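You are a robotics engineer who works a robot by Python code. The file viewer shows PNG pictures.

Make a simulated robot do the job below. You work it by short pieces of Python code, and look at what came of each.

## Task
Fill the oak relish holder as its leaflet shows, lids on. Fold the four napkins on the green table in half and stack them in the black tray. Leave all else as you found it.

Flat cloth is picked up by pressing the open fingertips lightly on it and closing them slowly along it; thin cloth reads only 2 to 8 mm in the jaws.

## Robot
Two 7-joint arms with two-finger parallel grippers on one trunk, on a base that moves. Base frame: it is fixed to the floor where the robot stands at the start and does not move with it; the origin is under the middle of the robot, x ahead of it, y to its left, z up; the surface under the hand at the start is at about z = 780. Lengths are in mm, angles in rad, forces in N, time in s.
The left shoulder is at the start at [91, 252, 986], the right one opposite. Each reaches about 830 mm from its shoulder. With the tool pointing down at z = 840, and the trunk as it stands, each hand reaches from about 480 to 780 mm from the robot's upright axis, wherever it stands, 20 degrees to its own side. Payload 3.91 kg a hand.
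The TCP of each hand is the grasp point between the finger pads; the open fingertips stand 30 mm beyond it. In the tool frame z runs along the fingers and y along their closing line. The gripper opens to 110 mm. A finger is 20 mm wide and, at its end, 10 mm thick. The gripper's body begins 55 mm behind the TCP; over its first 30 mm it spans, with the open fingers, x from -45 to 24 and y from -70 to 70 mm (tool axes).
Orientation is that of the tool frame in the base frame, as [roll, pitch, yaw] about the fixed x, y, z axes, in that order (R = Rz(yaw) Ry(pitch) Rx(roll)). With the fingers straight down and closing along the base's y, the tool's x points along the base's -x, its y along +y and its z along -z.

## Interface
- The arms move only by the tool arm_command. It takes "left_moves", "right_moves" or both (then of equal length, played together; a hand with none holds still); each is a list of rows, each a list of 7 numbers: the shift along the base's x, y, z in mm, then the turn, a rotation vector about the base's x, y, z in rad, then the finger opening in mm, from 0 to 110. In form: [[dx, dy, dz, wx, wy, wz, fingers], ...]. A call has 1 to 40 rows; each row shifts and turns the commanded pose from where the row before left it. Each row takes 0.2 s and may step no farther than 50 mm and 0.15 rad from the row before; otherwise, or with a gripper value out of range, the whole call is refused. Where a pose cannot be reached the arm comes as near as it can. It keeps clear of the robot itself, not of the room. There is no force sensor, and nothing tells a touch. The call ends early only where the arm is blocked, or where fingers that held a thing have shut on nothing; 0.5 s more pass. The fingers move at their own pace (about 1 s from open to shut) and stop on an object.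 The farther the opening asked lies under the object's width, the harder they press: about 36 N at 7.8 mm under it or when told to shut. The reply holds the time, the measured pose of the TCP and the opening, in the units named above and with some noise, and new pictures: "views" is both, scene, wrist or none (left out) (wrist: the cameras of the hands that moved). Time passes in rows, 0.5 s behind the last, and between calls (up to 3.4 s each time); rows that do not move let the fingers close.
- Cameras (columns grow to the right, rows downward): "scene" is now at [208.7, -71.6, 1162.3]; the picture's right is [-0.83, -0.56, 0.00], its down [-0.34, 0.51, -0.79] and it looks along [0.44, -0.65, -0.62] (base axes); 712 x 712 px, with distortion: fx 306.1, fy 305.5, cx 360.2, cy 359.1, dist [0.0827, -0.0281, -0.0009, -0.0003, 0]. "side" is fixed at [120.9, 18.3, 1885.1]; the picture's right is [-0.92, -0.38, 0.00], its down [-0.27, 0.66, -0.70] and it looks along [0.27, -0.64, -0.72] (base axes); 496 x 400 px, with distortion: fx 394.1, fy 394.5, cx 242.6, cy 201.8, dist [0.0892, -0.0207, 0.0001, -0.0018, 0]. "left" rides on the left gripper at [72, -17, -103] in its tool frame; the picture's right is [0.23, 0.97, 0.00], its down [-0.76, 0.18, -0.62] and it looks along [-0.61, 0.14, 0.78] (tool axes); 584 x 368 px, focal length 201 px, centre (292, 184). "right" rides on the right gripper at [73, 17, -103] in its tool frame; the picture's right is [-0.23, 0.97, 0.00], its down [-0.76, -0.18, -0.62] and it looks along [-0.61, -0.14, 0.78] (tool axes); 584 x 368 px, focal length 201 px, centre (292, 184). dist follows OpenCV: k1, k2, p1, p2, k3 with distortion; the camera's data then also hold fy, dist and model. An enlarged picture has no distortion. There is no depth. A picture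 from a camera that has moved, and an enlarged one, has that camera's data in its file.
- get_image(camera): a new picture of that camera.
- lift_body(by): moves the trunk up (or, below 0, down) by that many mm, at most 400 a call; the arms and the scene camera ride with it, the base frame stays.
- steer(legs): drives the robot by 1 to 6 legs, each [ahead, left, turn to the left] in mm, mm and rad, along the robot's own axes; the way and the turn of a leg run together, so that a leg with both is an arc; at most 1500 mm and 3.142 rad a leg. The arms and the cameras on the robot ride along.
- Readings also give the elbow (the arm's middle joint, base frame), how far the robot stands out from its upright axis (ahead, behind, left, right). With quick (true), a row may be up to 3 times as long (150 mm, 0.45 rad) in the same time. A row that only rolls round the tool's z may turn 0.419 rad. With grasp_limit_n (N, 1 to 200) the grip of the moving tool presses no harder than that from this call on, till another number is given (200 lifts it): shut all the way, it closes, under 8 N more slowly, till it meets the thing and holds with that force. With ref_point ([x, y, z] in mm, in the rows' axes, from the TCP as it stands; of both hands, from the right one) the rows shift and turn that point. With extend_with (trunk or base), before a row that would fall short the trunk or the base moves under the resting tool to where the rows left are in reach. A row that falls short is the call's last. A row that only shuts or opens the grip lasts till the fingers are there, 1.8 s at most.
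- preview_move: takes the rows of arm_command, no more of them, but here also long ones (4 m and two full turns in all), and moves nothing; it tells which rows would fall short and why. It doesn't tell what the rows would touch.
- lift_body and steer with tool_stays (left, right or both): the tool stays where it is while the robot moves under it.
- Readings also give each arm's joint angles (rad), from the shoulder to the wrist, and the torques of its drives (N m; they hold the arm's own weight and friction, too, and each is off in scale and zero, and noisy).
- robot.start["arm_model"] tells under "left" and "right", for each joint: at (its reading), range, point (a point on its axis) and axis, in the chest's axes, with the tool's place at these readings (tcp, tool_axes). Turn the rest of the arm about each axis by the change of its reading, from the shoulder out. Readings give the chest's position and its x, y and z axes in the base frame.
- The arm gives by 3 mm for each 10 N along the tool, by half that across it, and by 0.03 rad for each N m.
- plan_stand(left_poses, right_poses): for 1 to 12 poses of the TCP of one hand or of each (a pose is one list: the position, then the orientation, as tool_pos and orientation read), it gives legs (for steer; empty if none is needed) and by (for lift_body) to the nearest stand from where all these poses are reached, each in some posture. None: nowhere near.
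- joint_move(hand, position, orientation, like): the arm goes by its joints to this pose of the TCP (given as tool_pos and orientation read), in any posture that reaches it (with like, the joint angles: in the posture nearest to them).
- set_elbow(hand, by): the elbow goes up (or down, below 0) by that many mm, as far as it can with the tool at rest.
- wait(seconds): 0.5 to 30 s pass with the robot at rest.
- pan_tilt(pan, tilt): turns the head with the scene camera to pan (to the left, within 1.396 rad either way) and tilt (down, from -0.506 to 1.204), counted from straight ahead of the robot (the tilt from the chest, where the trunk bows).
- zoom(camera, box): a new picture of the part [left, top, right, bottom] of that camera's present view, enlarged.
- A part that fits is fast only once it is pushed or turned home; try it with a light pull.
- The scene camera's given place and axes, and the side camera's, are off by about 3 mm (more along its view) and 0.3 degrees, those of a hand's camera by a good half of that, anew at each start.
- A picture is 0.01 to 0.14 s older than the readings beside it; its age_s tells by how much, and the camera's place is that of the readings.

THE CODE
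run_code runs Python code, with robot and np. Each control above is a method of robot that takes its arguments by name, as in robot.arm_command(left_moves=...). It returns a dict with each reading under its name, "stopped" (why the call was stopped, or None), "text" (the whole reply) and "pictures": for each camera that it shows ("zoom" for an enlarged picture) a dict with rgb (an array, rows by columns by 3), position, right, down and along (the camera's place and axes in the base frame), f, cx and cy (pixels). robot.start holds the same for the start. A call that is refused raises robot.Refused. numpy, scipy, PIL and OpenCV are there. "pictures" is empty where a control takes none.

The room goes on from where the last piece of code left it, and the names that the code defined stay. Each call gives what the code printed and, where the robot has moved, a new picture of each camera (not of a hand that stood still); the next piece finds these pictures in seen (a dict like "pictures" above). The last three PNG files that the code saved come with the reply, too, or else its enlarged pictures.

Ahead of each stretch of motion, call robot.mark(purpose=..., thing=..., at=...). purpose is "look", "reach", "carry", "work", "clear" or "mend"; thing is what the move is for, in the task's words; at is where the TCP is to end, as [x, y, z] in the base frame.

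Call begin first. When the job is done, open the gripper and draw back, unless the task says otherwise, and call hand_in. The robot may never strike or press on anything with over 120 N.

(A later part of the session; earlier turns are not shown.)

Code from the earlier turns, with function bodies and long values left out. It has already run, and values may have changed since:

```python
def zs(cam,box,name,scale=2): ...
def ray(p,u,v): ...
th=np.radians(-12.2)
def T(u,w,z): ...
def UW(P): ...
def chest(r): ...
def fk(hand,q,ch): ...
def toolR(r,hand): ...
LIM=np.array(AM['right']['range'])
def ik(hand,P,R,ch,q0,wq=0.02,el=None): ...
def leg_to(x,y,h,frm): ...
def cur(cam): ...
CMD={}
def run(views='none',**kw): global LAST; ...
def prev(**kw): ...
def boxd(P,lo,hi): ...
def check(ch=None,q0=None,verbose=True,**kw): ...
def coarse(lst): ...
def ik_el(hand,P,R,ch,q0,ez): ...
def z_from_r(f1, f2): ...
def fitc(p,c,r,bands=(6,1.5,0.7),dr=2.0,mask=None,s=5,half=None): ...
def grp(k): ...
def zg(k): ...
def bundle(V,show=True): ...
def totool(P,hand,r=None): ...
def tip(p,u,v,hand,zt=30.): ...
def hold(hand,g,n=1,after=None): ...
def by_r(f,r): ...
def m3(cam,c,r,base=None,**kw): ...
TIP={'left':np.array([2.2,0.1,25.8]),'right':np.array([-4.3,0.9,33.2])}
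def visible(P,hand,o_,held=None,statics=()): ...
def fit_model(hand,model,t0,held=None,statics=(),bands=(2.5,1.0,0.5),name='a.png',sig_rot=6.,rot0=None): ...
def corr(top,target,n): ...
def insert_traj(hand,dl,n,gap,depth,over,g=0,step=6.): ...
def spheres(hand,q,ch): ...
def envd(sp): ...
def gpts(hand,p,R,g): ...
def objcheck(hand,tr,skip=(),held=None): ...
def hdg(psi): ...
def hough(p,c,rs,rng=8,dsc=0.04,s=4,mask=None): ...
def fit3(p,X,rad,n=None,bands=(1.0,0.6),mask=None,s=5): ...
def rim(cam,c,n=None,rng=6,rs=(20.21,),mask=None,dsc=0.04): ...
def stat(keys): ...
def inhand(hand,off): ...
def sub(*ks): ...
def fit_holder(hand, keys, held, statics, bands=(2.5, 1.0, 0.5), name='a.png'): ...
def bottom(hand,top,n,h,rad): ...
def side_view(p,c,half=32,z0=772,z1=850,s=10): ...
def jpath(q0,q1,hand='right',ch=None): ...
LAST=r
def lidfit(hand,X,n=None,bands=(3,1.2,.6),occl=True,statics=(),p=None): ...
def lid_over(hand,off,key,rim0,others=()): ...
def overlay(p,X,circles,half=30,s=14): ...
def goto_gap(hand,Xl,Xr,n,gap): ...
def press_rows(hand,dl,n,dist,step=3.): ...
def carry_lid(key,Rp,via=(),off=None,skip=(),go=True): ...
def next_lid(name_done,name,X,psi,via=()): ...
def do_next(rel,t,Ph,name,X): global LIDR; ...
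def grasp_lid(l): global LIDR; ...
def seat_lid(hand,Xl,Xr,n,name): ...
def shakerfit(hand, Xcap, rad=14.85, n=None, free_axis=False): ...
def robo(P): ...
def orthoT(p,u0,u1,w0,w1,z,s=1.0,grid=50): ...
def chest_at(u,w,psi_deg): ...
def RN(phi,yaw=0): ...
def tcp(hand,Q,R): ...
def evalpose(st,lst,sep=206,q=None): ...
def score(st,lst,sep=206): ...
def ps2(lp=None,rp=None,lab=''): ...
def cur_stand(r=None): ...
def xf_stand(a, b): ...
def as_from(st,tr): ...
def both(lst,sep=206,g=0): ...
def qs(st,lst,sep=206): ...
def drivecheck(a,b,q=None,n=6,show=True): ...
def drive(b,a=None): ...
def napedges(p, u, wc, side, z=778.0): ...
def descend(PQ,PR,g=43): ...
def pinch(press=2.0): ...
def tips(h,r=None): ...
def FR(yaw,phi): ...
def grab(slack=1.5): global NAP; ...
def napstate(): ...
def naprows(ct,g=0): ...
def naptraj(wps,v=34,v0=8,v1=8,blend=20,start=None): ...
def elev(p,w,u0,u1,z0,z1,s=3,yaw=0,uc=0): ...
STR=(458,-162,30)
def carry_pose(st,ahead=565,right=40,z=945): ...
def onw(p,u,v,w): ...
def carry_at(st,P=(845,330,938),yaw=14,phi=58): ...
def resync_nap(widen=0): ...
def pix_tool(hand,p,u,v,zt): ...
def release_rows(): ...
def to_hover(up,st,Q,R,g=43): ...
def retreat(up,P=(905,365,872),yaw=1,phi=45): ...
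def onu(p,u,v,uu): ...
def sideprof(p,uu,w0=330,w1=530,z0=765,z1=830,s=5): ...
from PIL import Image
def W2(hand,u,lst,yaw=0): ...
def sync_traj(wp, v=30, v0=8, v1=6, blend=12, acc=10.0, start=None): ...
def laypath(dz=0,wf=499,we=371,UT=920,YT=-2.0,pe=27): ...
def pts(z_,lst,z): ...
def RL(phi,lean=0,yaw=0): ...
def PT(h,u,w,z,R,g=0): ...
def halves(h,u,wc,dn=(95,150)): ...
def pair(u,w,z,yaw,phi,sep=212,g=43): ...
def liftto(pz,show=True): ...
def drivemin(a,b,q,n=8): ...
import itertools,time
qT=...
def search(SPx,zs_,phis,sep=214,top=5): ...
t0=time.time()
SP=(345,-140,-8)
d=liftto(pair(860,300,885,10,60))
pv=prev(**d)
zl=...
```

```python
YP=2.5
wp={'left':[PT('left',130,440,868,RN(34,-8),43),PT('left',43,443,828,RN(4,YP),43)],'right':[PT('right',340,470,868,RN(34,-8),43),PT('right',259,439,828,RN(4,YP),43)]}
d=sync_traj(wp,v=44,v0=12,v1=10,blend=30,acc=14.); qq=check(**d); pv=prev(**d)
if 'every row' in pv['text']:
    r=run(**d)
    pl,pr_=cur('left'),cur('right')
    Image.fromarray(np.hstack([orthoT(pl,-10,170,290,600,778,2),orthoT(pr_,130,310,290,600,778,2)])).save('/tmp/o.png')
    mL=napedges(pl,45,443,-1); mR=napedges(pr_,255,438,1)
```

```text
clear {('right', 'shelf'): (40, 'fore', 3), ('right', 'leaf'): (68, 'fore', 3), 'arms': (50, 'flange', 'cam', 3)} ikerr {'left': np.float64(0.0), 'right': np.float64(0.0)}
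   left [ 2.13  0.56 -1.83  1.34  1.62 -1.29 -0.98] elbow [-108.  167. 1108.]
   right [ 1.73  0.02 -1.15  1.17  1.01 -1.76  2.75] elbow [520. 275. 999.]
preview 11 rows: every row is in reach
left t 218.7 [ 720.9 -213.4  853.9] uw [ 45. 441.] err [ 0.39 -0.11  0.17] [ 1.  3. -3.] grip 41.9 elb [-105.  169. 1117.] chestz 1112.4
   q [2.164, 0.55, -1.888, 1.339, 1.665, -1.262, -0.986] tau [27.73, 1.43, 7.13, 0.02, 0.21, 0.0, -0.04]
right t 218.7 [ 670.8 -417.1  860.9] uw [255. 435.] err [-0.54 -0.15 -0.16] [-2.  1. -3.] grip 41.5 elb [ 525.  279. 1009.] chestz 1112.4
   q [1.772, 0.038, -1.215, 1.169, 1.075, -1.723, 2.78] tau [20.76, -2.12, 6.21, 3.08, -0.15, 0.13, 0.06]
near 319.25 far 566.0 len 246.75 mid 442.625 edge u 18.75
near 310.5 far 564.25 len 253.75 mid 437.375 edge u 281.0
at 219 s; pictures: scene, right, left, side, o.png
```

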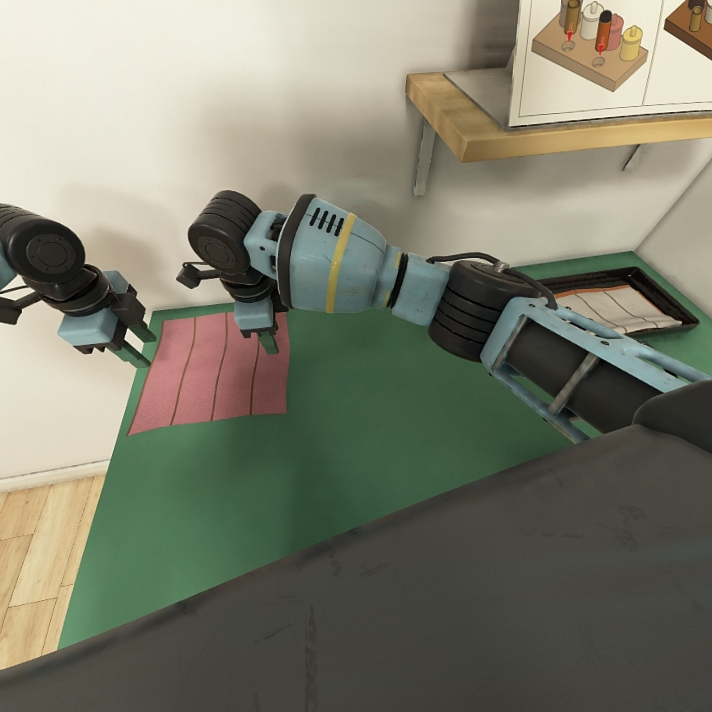

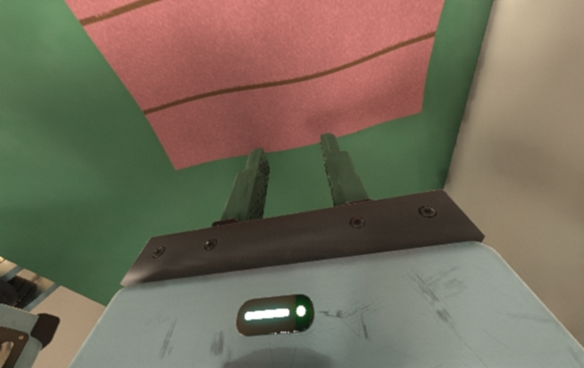

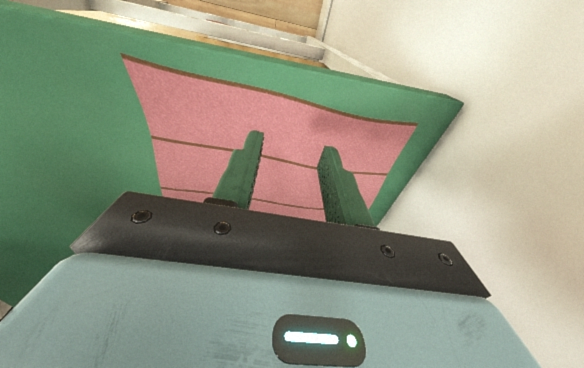

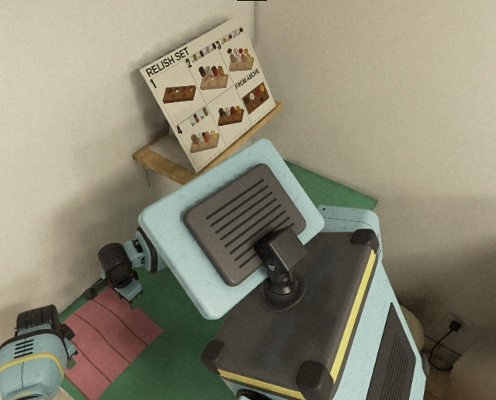

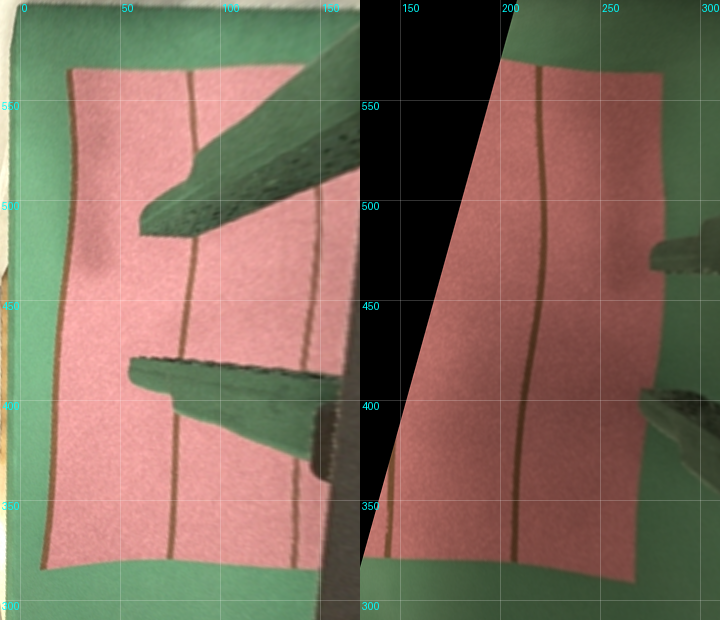

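```python
PQ={'left':T(mL[1]+22,mL[0],776.5),'right':T(mR[1]-23,mR[0],777)}; PR={h:RN(0,YP) for h in PQ}
d={}
for h in PQ:
    Q0=CMD[h][0]+CMD[h][1]@TIP[h]; d[h]=[]
    for a,z in((.35,42),(.8,26),(1,13),(1,6),(1,2),(1,0)):
        R=RN(4*(1-a),YP); Q=Q0+(PQ[h]-Q0)*a; Q[2]=PQ[h][2]+z; d[h].append((tcp(h,Q,R),R,43))
check(**d); pv=prev(**d)
if 'every row' in pv['text']:
    robot.mark(purpose='reach',thing='pink napkin',at=d['right'][-1][0].tolist())
    r=run(**d)
    print({h:UW(tips(h)).round(1) for h in CMD})
    H0={'left':halves('left',mL[1]+22,mL[0],(95,140)),'right':halves('right',mR[1]-27,mR[0],(95,140))}
```

```text
clear {('left', 'table'): (61, 'body', 5), ('right', 'shelf'): (65, 'fore', 0), ('right', 'table'): (69, 'body', 5), 'arms': (57, 'flange', 'cam', 0)} ikerr {'left': np.float64(0.0), 'right': np.float64(0.0)}
   left [ 2.07  0.49 -1.91  1.21  1.68 -1.25 -1.05] elbow [ -88.  180. 1087.]
   right [ 1.71  0.   -1.22  1.04  1.07 -1.65  2.7 ] elbow [514. 270. 989.]
preview 6 rows: every row is in reach
left t 220.0 [ 721.9 -211.3  805.3] uw [ 43. 442.] err [-0.46  0.17  3.  ] [-2. -1. -3.] grip 41.9 elb [ -89.  179. 1087.] chestz 1113.1
   q [2.061, 0.494, -1.885, 1.208, 1.67, -1.257, -1.054] tau [23.7, 1.43, 5.19, 0.14, 0.19, 0.21, -0.07]
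right t 220.0 [ 672.2 -416.5  813.6] uw [254. 437.] err [ 0.   -0.29  3.4 ] [-0. -0. -1.] grip 41.5 elb [514. 272. 993.] chestz 1113.1
   q [1.719, 0.007, -1.241, 1.04, 1.091, -1.648, 2.707] tau [16.25, -2.77, 4.16, 2.56, -0.01, 0.2, -0.08]
{'left': array([ 40.7, 442.2, 779.5]), 'right': array([258.3, 437.4, 780.4])}
left near 318.6 far 566.1 tip 442.2 near half 123.6 far half 123.9
right near 310.3 far 564.3 tip 437.4 near half 127.2 far half 126.8
at 220 s; pictures: scene, right, left, side
```

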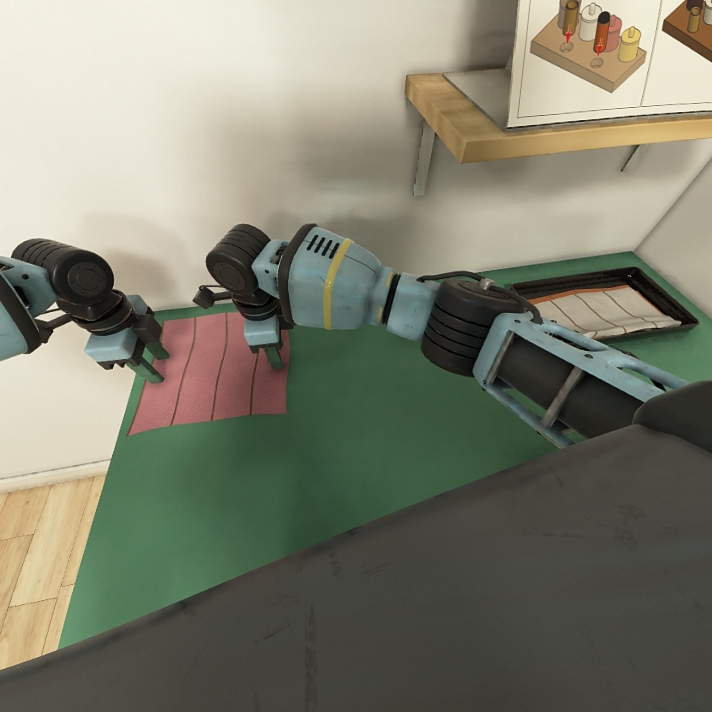

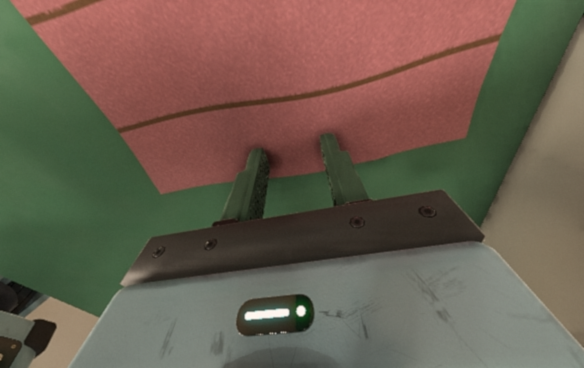

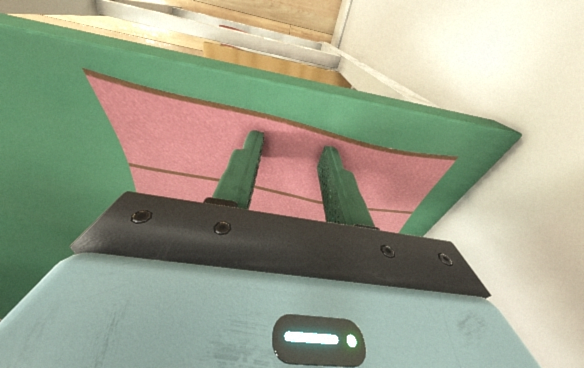

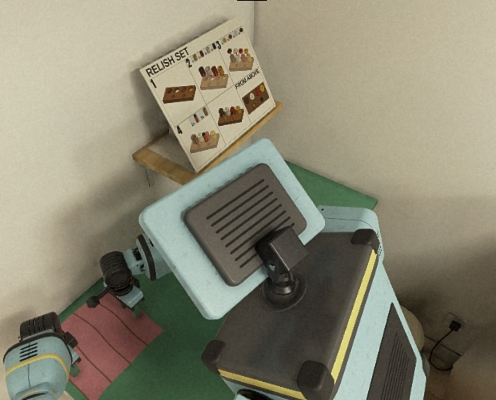

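```python
robot.mark(purpose='work',thing='pink napkin (pinch its midline)',at=CMD['right'][0].tolist())
PQ['left'][2]=776.0; PQ['right'][2]=776.8
r=run(**{h:[(tcp(h,PQ[h],PR[h]),PR[h],g) for g in(38,33,28,24)] for h in CMD},grasp_limit_n=25)
H1={'left':halves('left',mL[1]+22,mL[0],(95,140)),'right':halves('right',mR[1]-27,mR[0],(95,140))}
```

```text
left t 221.8 [ 721.4 -211.7  805.1] uw [ 43. 442.] err [-0.96 -0.23  3.3 ] [ 2.  4. -0.] grip 23.9 elb [ -88.  179. 1086.] chestz 1113.0
   q [2.061, 0.489, -1.885, 1.203, 1.672, -1.265, -1.052] tau [25.79, 1.41, 5.25, 0.28, 0.08, 0.42, -0.01]
right t 221.8 [ 671.7 -416.2  813.6] uw [254. 436.] err [-0.5   0.01  3.6 ] [ 0.  2. -0.] grip 23.6 elb [514. 272. 993.] chestz 1113.0
   q [1.721, 0.005, -1.239, 1.037, 1.093, -1.649, 2.705] tau [17.8, -1.9, 4.25, 2.08, -0.18, 0.25, 0.02]
left near 324.3 far 563.0 tip 441.6 near half 117.3 far half 121.4
right near 314.8 far 555.5 tip 436.8 near half 122.1 far half 118.7
at 222 s; pictures: scene, right, left, side
```

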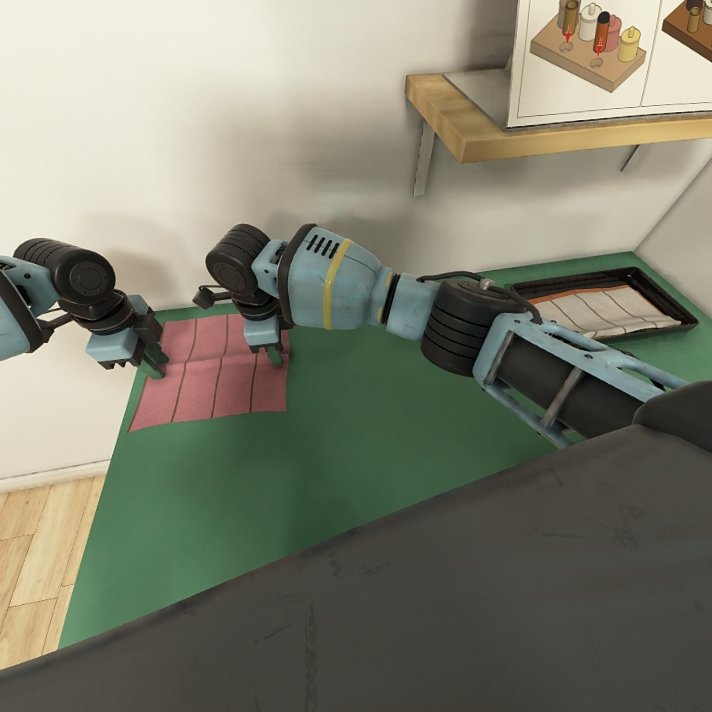

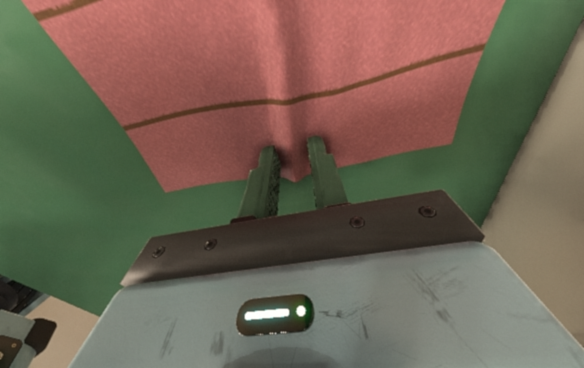

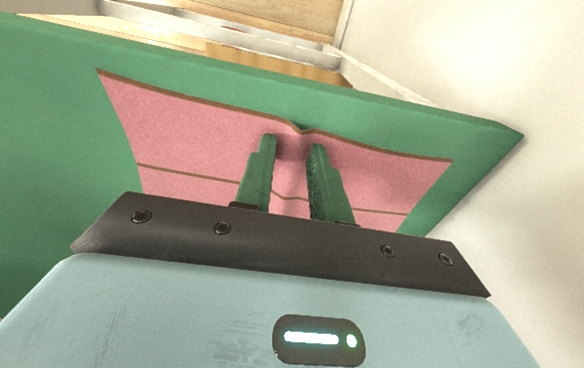

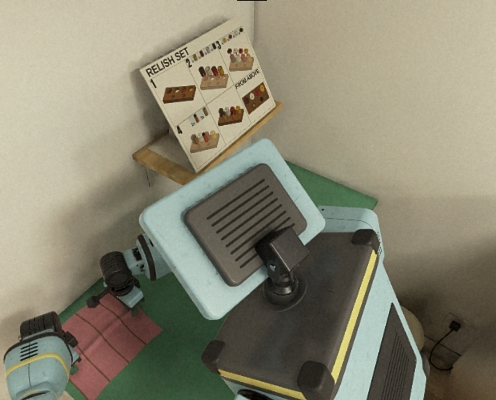

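```python
d={}
for h,ph in(('left',-0.45),('right',0.35)):
    R=RN(ph,YP); d[h]=[(tcp(h,PQ[h],R),R,g) for g in(24,20,16,13,0)]
r=run(**d,grasp_limit_n=25)
H2={'left':halves('left',mL[1]+22,mL[0],(85,135)),'right':halves('right',mR[1]-27,mR[0],(85,135))}
zl=zs('left',[200,70,400,200],'/tmp/zl.png',1.5)
zr=zs('right',[190,60,390,190],'/tmp/zr.png',1.5)
```

```text
left t 224.3 [ 722.1 -212.2  805.2] uw [ 44. 442.] err [-0.46 -0.68  3.4 ] [-3. -2. -0.] grip 1.9 elb [ -88.  179. 1085.] chestz 1113.0
   q [2.059, 0.489, -1.881, 1.199, 1.674, -1.265, -1.056] tau [24.87, 2.34, 4.73, 0.09, 0.03, 0.03, -0.04]
right t 224.3 [ 670.6 -415.2  813.4] uw [253. 435.] err [-1.4   0.96  3.41] [-3.  0. -2.] grip 1.9 elb [514. 272. 992.] chestz 1113.0
   q [1.719, 0.007, -1.243, 1.049, 1.084, -1.651, 2.716] tau [17.44, -2.36, 4.49, 2.43, -0.26, 0.33, -0.01]
left near 330.6 far 550.6 tip 442.4 near half 111.8 far half 108.2
right near 324.6 far 548.7 tip 435.8 near half 111.2 far half 112.9
at 224 s; pictures: scene, right, left, side, zl.png, zr.png
```

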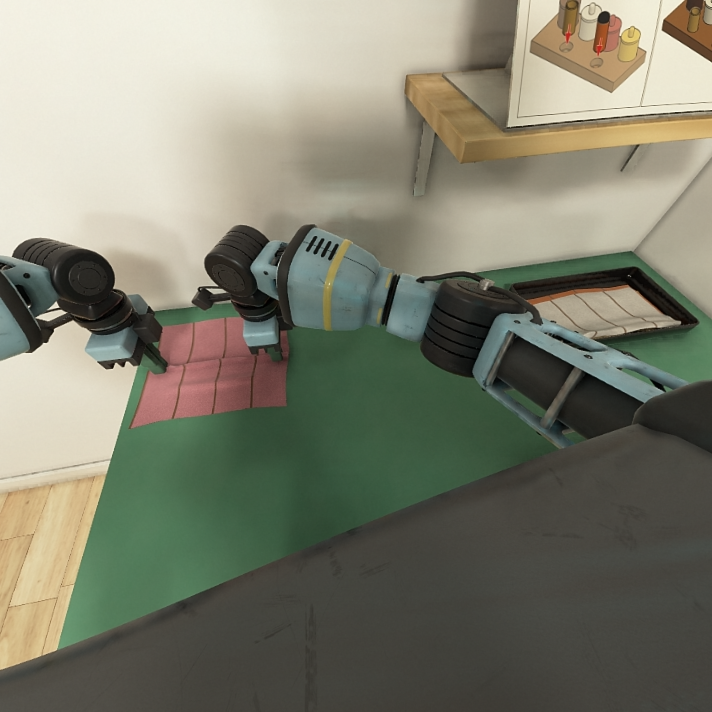

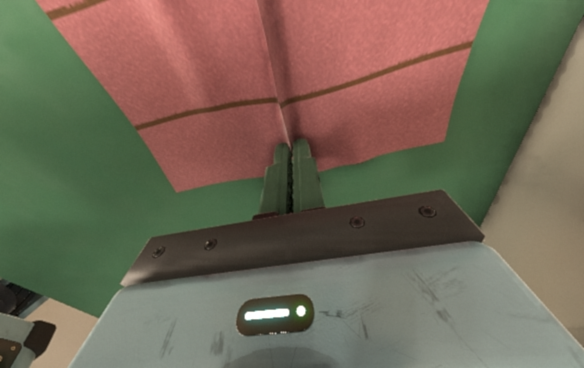

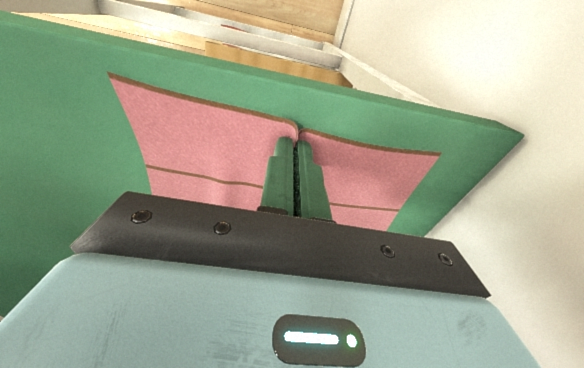

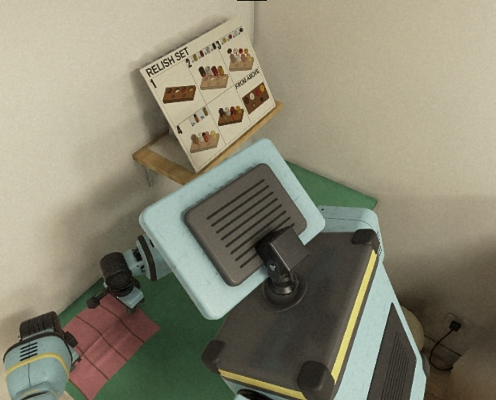

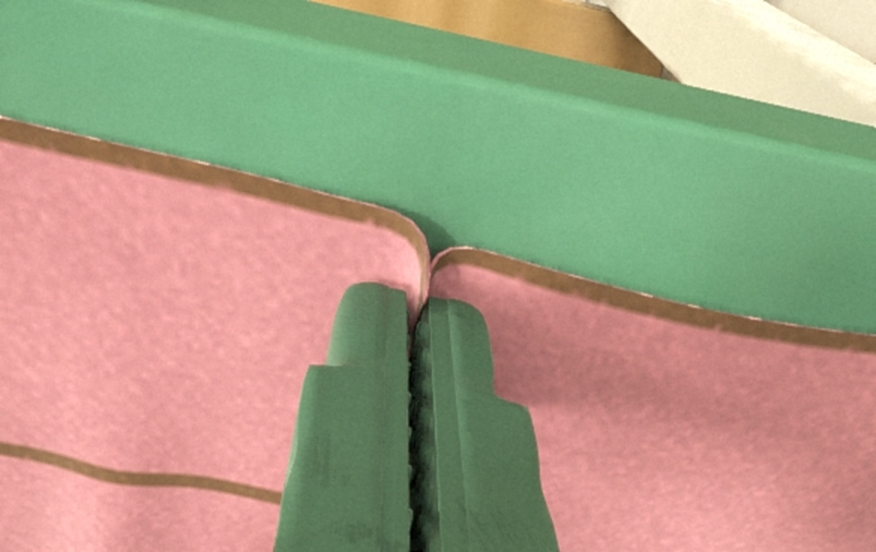

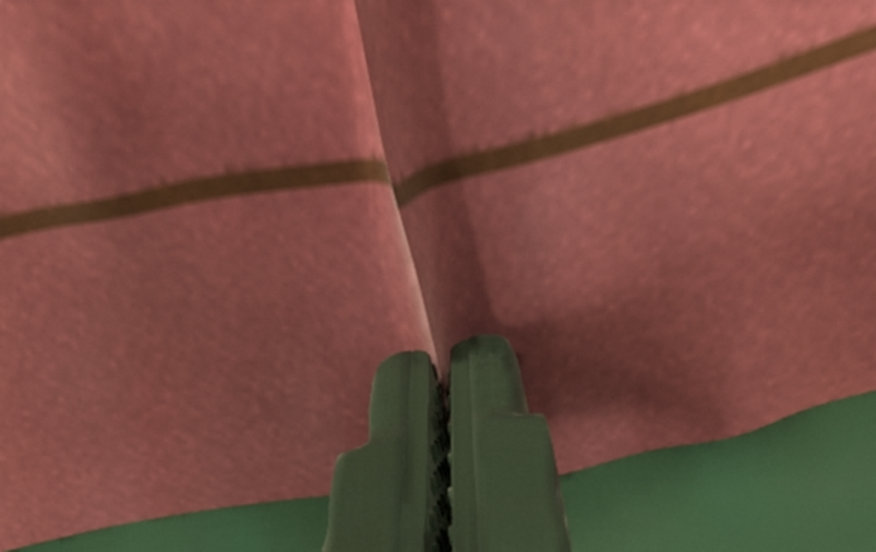

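```python
grab(); c,F=napstate(); st=cur_stand(); U0=UW(c)
for CA in (dict(P=(850,305,946),yaw=10,phi=66),dict(P=(865,305,946),yaw=9,phi=68),dict(P=(840,310,946),yaw=10,phi=68)):
    cp=carry_at(st,**CA); print(CA,UW(cp[0]).round(0),cp[1:])
    d=naptraj([(T(U0[0],U0[1],835),1.7,8),(T(U0[0]+4,U0[1],905),0,28),(T(U0[0]+70,U0[1]+8,946),-10,55),cp],v=38,v0=8,v1=10,blend=28)
    qq=check(**d); print({k:v for k,v in drivemin(st,STR,qq,12).items() if v[0]<70}); print({h:UW(d[h][-1][0]+d[h][-1][1]@TIP[h]).round(0) for h in d})
pv=prev(**d)
```

```text
yaw 1.7 sep 216.0 [149.51 439.09 779.81]
{'P': (850, 305, 946), 'yaw': 10, 'phi': 66} [367. 472. 946.] (np.float64(-28.074703875058074), 66)
clear {('left', 'table'): (68, 'body', 0), ('right', 'shelf'): (39, 'body', 14), ('right', 'leaf'): (66, 'wrist', 14), 'arms': (54, 'flange', 'cam', 0)} ikerr {'left': np.float64(0.0), 'right': np.float64(0.1)}
   left [ 2.33 -0.07 -2.    1.74  0.8  -1.77  0.63] elbow [  90.  220. 1170.]
   right [ 1.46  0.96 -1.02  2.05  0.47 -0.84  2.46] elbow [814. 178. 991.]
{('left', 'shelf'): (39, 'upper'), ('left', 'leaf'): (52, 'fore'), ('right', 'shelf'): (45, 'wrist'), ('right', 'rwall'): (46, 'upper'), ('right', 'bwall'): (54, 'tip')}
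{'left': array([272., 421., 946.]), 'right': array([461., 522., 946.])}
{'P': (865, 305, 946), 'yaw': 9, 'phi': 68} [378. 481. 946.] (np.float64(-29.074703875058074), 68)
clear {('left', 'table'): (68, 'body', 0), ('right', 'shelf'): (41, 'body', 13), ('right', 'leaf'): (68, 'wrist', 13), 'arms': (54, 'flange', 'cam', 0)} ikerr {'left': np.float64(0.0), 'right': np.float64(0.1)}
   left [ 2.33 -0.13 -2.03  1.66  0.81 -1.77  0.64] elbow [ 111.  220. 1169.]
   right [ 1.45  0.98 -1.02  2.01  0.47 -0.74  2.44] elbow [821. 173. 994.]
{('left', 'shelf'): (49, 'upper'), ('left', 'leaf'): (58, 'fore'), ('right', 'shelf'): (48, 'wrist'), ('right', 'rwall'): (44, 'upper'), ('right', 'bwall'): (44, 'tip')}
{'left': array([284., 429., 946.]), 'right': array([472., 533., 946.])}
{'P': (840, 310, 946), 'yaw': 10, 'phi': 68} [356. 469. 946.] (np.float64(-28.074703875058074), 68)
clear {('left', 'table'): (68, 'body', 0), ('right', 'shelf'): (43, 'body', 14), 'arms': (54, 'flange', 'cam', 0)} ikerr {'left': np.float64(0.0), 'right': np.float64(0.1)}
   left [ 2.35 -0.06 -2.05  1.78  0.79 -1.77  0.68] elbow [  87.  219. 1177.]
   right [ 1.45  0.94 -1.03  2.06  0.39 -0.84  2.51] elbow [809. 181. 985.]
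{('left', 'shelf'): (41, 'upper'), ('left', 'leaf'): (52, 'upper'), ('right', 'shelf'): (49, 'body'), ('right', 'rwall'): (49, 'fore'), ('right', 'bwall'): (57, 'tip')}
{'left': array([261., 419., 946.]), 'right': array([450., 519., 946.])}
preview 16 rows: every row is in reach
at 224 s; pictures: scene, side
```

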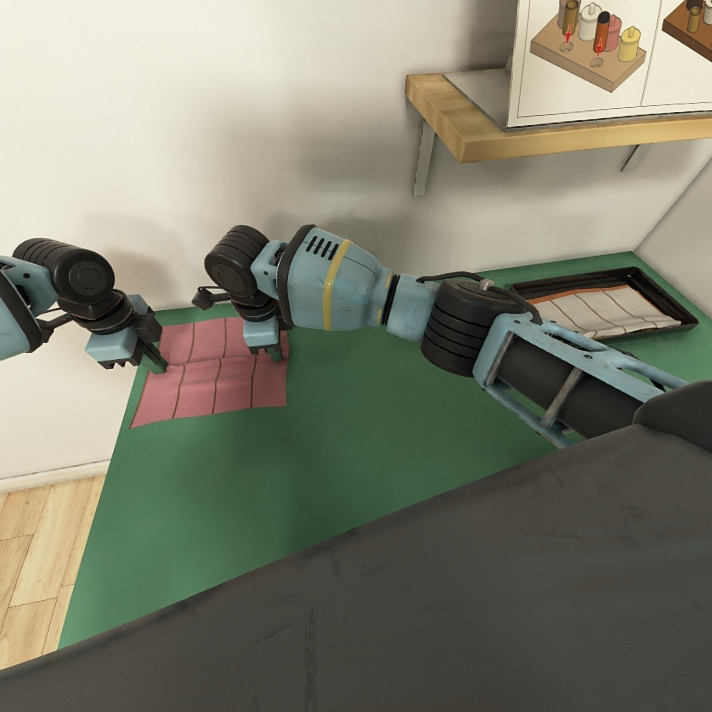

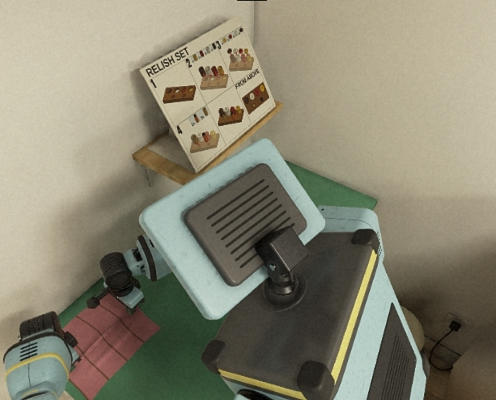

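```python
CA=dict(P=(848,307,946),yaw=10,phi=67); cp=carry_at(st,**CA)
d=naptraj([(T(U0[0],U0[1],835),1.7,8),(T(U0[0]+4,U0[1],905),0,28),(T(U0[0]+70,U0[1]+8,946),-10,55),cp],v=38,v0=8,v1=10,blend=28)
pv=prev(**d)
if 'every row' in pv['text']:
    robot.mark(purpose='carry',thing='pink napkin',at=d['right'][-1][0].tolist())
    r=run(**d)
    q={h:np.array(LAST[h+'_joint angles']) for h in('left','right')}; print({k:v for k,v in drivemin(cur_stand(),STR,q,14).items() if v[0]<70}); drivecheck(cur_stand(),STR,q,n=8)
```

```text
preview 16 rows: every row is in reach
left t 228.0 [ 632.  -436.7  956.1] uw [282. 402.] err [-0.2  -0.13  0.11] [-3.  0. -2.] grip 1.9 elb [  69.  228. 1121.] chestz 1112.4
   q [2.168, -0.007, -1.857, 1.752, 0.602, -1.895, 0.494] tau [23.46, 2.25, 6.92, 0.24, -0.55, -0.33, 0.01]
right t 228.0 [ 680.9 -638.1  958.9] uw [469. 492.] err [-0.49  0.71  0.73] [-4. -0. -2.] grip 1.9 elb [812. 180. 989.] chestz 1112.4
   q [1.456, 0.955, -1.023, 2.061, 0.442, -0.843, 2.48] tau [14.53, 3.78, 8.2, 2.28, -0.49, 0.52, -0.04]
{('left', 'shelf'): (25, 'upper'), ('left', 'leaf'): (46, 'upper'), ('right', 'shelf'): (45, 'body'), ('right', 'rwall'): (46, 'upper'), ('right', 'bwall'): (55, 'tip')}
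drive [  -2.49 -116.76   -0.66] [[360.0, -137.0, -3.0], [375.0, -137.0, 1.0], [390.0, -138.0, 6.0], [404.0, -141.0, 11.0], [418.0, -144.0, 16.0], [432.0, -149.0, 20.0], [445.0, -155.0, 25.0], [458.0, -162.0, 30.0]] {('left', 'shelf'): (25, 'upper'), ('left', 'leaf'): (46, 'upper'), ('right', 'shelf'): (45, 'body'), ('right', 'rwall'): (46, 'upper')}
at 228 s; pictures: scene, right, left, side
```

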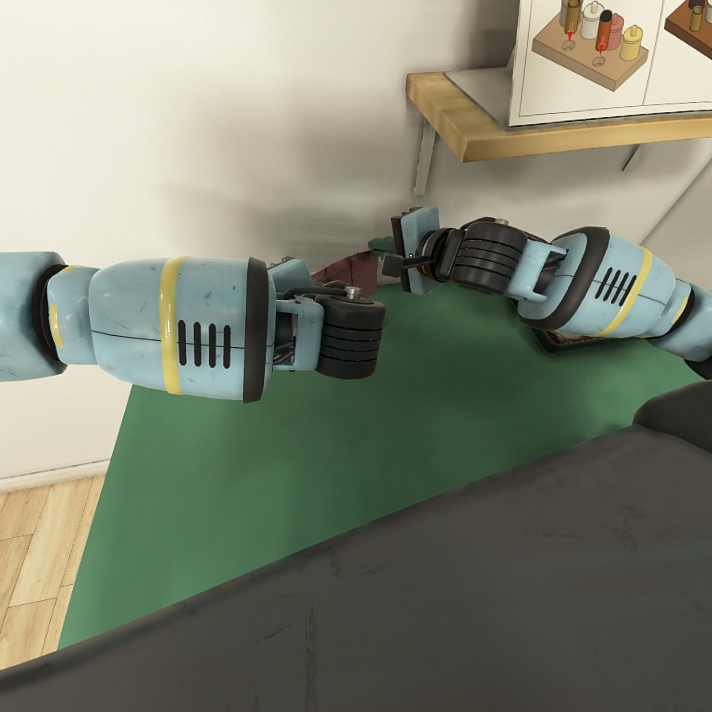

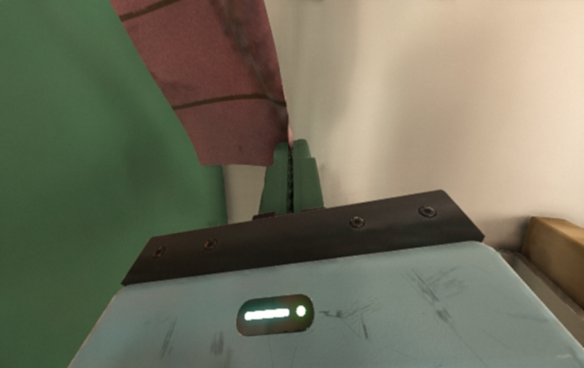

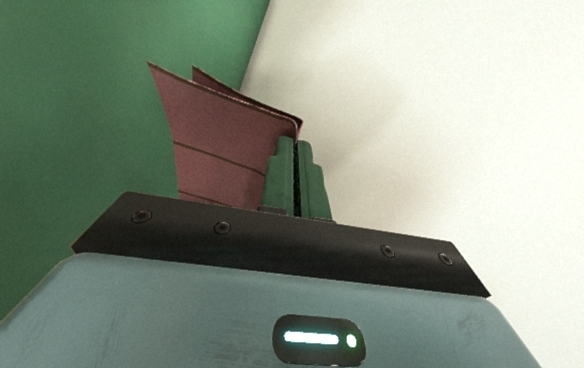

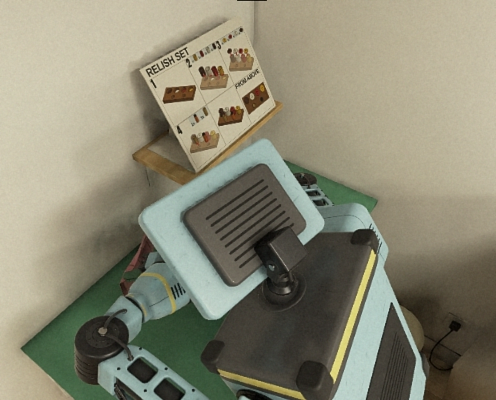

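```python
def hang(px,off=22):
    p=cur('left'); R=toolR(LAST,'left'); t=tips('left'); n=R[:,0]; fw=np.cross([0,0,1],-n); fw/=np.linalg.norm(fw)
    for x,y in px:
        o_,dd=ray(p,x,y); s=((t+off*n-o_)@n)/(dd@n); P=o_+s*dd-t; print((x,y),'ahead',round(P@fw),'down',round(-P[2]),'len',round(np.hypot(P@fw,P[2])))
for off in (18,22,26): hang([(148,62),(192,66)],off)
robot.mark(purpose='carry',thing='pink napkin',at=T(950,270,960).tolist())
r=drive((455,-164,30))
for h in CMD: CMD[h][2]=0
c,F=napstate(); print(UW(c).round(1),{h:UW(tips(h)).round(1) for h in CMD})
print({k:v for k,v in envd(spheres('left',np.array(LAST['left_joint angles']),chest(LAST))).items() if v[0]<70})
```

```text
(148, 62) ahead 13 down 148 len 148
(192, 66) ahead 45 down 132 len 139
(148, 62) ahead 2 down 134 len 134
(192, 66) ahead 32 down 119 len 123
(148, 62) ahead -8 down 120 len 120
(192, 66) ahead 19 down 106 len 108
stand [ 453.4 -165.1   29.7] None
left t 231.1 [ 438.2 -858.1  955.9] uw [735. 301.] err [0. 0. 0.] [0. 0. 0.] grip 1.9 elb [ 460.  293. 1120.] chestz 1112.0
   q [2.168, -0.005, -1.857, 1.754, 0.602, -1.895, 0.494] tau [24.3, 2.48, 7.18, 0.5, -0.47, -0.26, -0.09]
right t 231.1 [  353.6 -1047.9   958.3] uw [938. 259.] err [0. 0. 0.] [0. 0. 0.] grip 1.9 elb [1020. -199.  988.] chestz 1112.0
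   q [1.45, 0.955, -1.019, 2.061, 0.436, -0.838, 2.487] tau [14.71, 3.17, 7.87, 2.49, -0.61, 0.55, 0.06]
[842.4 306.8 946.1] {'left': array([736.9, 325.1, 945.7]), 'right': array([947.9, 288.6, 946.4])}
{'shelf': (33, 'upper'), 'leaf': (54, 'upper')}
at 231 s; pictures: scene, right, left, side
```

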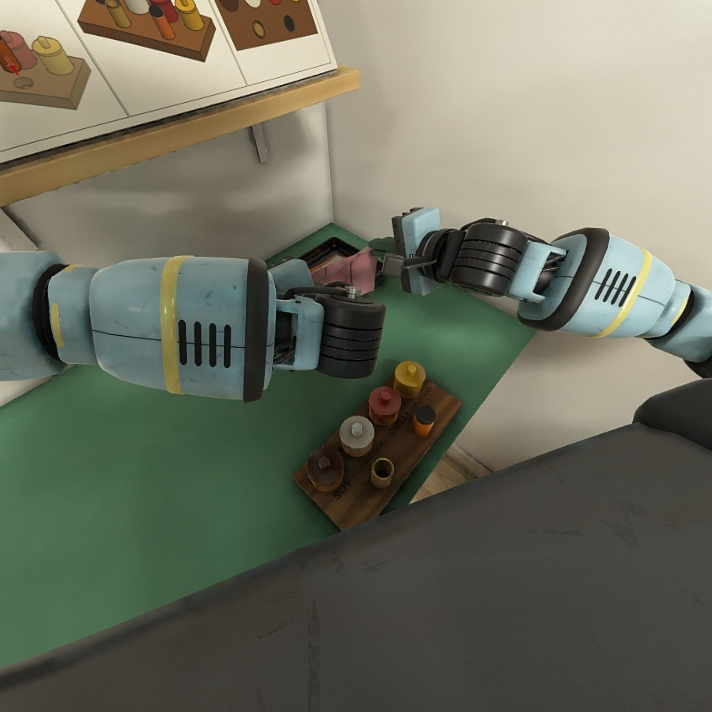

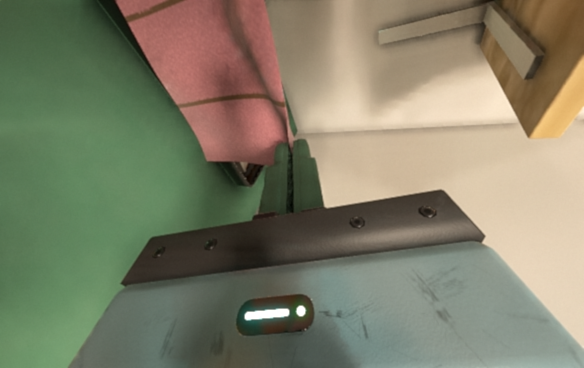

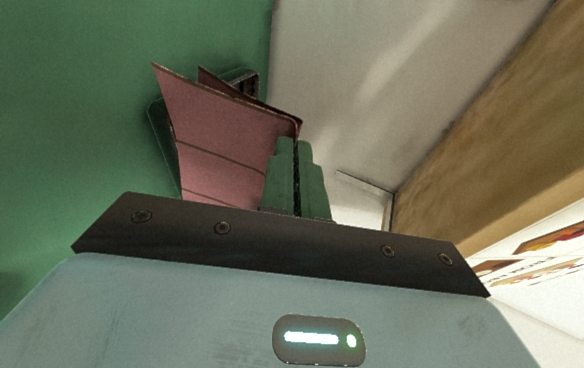

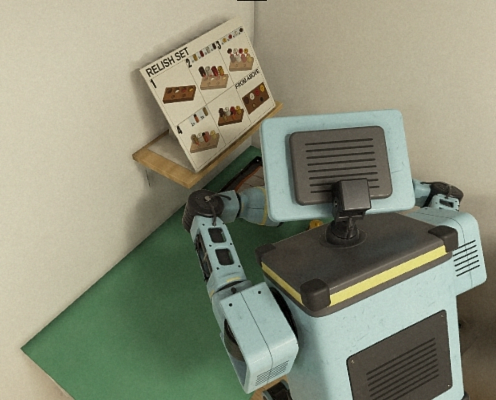

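```python
UT,YT=917,-1.2
q0={h:np.array(LAST[h+'_joint angles']) for h in CMD}; ch=chest(LAST)
for w,z,p in ((505,905,62),(510,905,64),(515,905,66),(520,905,68),(515,905,72),(525,905,72)):
    rows=naprows([(T(UT,w,z),FR(YT,p),0)]); o_=[]
    for h in rows:
        q,e,er,_=ik(h,rows[h][0][0],rows[h][0][1],ch,qT[h].copy()); o_.append((h,round(e),round(q[3],2)))
    print(w,z,p,o_)
pl,pr_=cur('left'),cur('right')
Image.fromarray(np.vstack([orthoT(pl,730,1110,310,560,808,2.5),orthoT(cur('scene'),730,1110,310,560,808,2.5)])).save('/tmp/o.png')
```

```text
505 905 62 [('left', 0, np.float64(0.62)), ('right', 0, np.float64(0.57))]
510 905 64 [('left', 0, np.float64(0.59)), ('right', 0, np.float64(0.53))]
515 905 66 [('left', 0, np.float64(0.56)), ('right', 0, np.float64(0.47))]
520 905 68 [('left', 0, np.float64(0.52)), ('right', 0, np.float64(0.4))]
515 905 72 [('left', 0, np.float64(0.56)), ('right', 0, np.float64(0.53))]
525 905 72 [('left', 0, np.float64(0.47)), ('right', 1, np.float64(0.32))]
at 233 s; pictures: o.png
```

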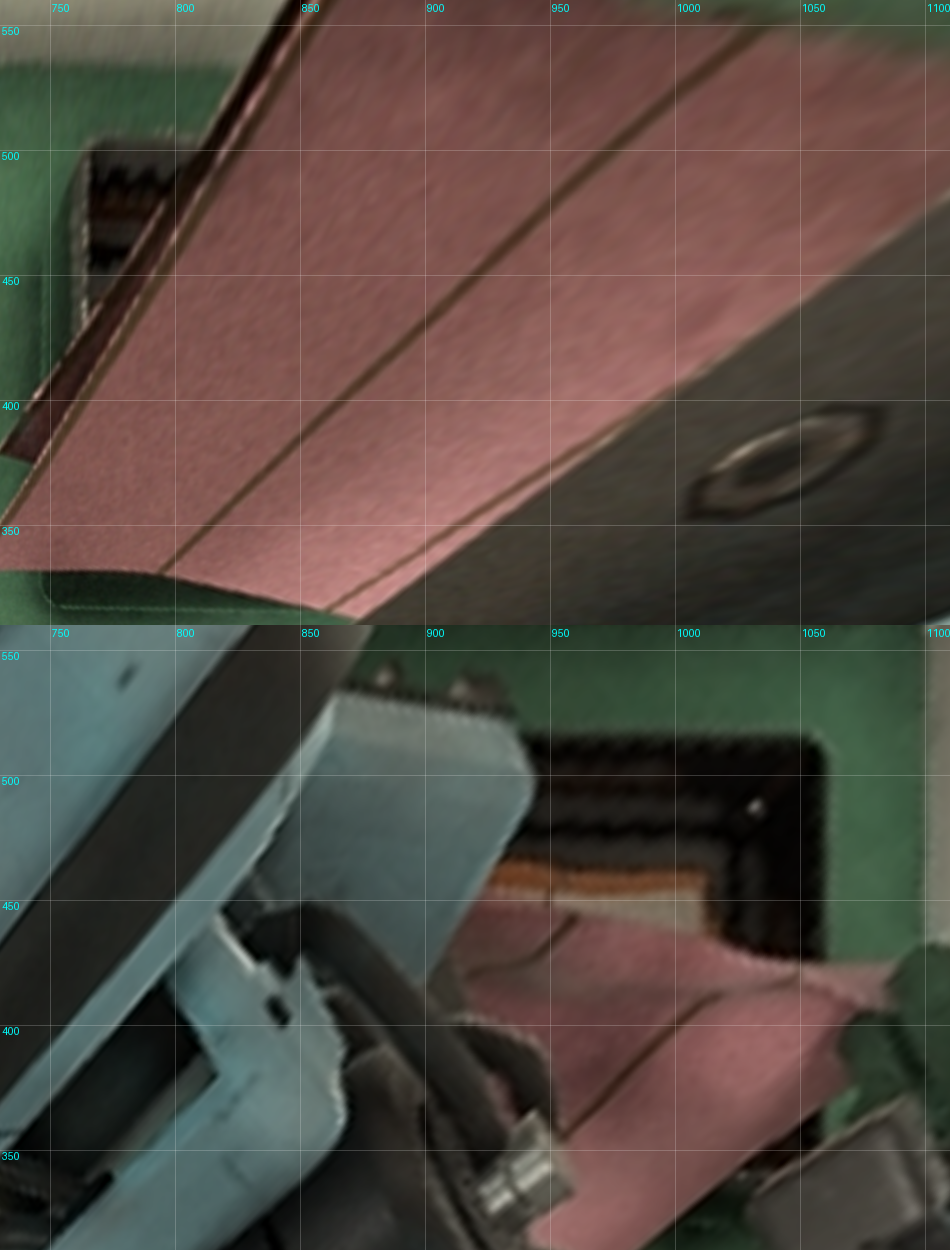

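```python
lp=[(T(UT-8,425,947),1,65),(T(UT,488,916),YT,64),(T(UT,511,911),YT,64)]
d1=naptraj(lp,v=30,v0=8,v1=5,blend=22)
check(**d1); pv=prev(**d1)
if 'every row' in pv['text']:
    robot.mark(purpose='carry',thing='pink napkin',at=d1['right'][-1][0].tolist())
    r=run(**d1)
    zl=zs('left',[60,0,340,220],'/tmp/zl.png',2)
    zr=zs('right',[60,0,340,220],'/tmp/zr.png',2)
    print({h:UW(tips(h)).round(1) for h in CMD})
```

```text
clear {('left', 'shelf'): (42, 'fore', 0), ('left', 'leaf'): (57, 'upper', 0), ('right', 'shelf'): (53, 'body', 6), ('right', 'rwall'): (51, 'upper', 0), 'arms': (54, 'flange', 'cam', 0)} ikerr {'left': np.float64(0.1), 'right': np.float64(0.0)}
   left [ 1.94 -0.26 -1.68  0.6   0.42 -1.36  0.05] elbow [ 523.  232. 1054.]
   right [ 1.8   0.23 -1.01  0.52  1.6  -0.54  0.92] elbow [ 910.   25. 1025.]
preview 11 rows: every row is in reach
left t 235.9 [ 602.1 -973.   922.1] uw [813. 486.] err [-0.25 -0.19 -0.1 ] [-2. -4. -4.] grip 1.9 elb [ 525.  232. 1067.] chestz 1112.8
   q [1.998, -0.271, -1.854, 0.609, 0.59, -1.33, 0.115] tau [30.03, 2.0, 3.15, -0.29, -0.55, -0.09, -0.05]
right t 235.9 [  553.9 -1175.8   924.8] uw [1021.  482.] err [-1.03 -0.33  0.01] [-1. -0. -1.] grip 1.9 elb [ 911.   24. 1029.] chestz 1112.8
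   q [1.817, 0.236, -1.075, 0.524, 1.656, -0.518, 0.923] tau [23.3, 0.67, 3.9, 3.71, 0.25, 0.81, -0.02]
{'left': array([810.1, 509. , 910.8]), 'right': array([1024.8,  511.9,  911.2])}
at 236 s; pictures: scene, right, left, side, zl.png, zr.png
```

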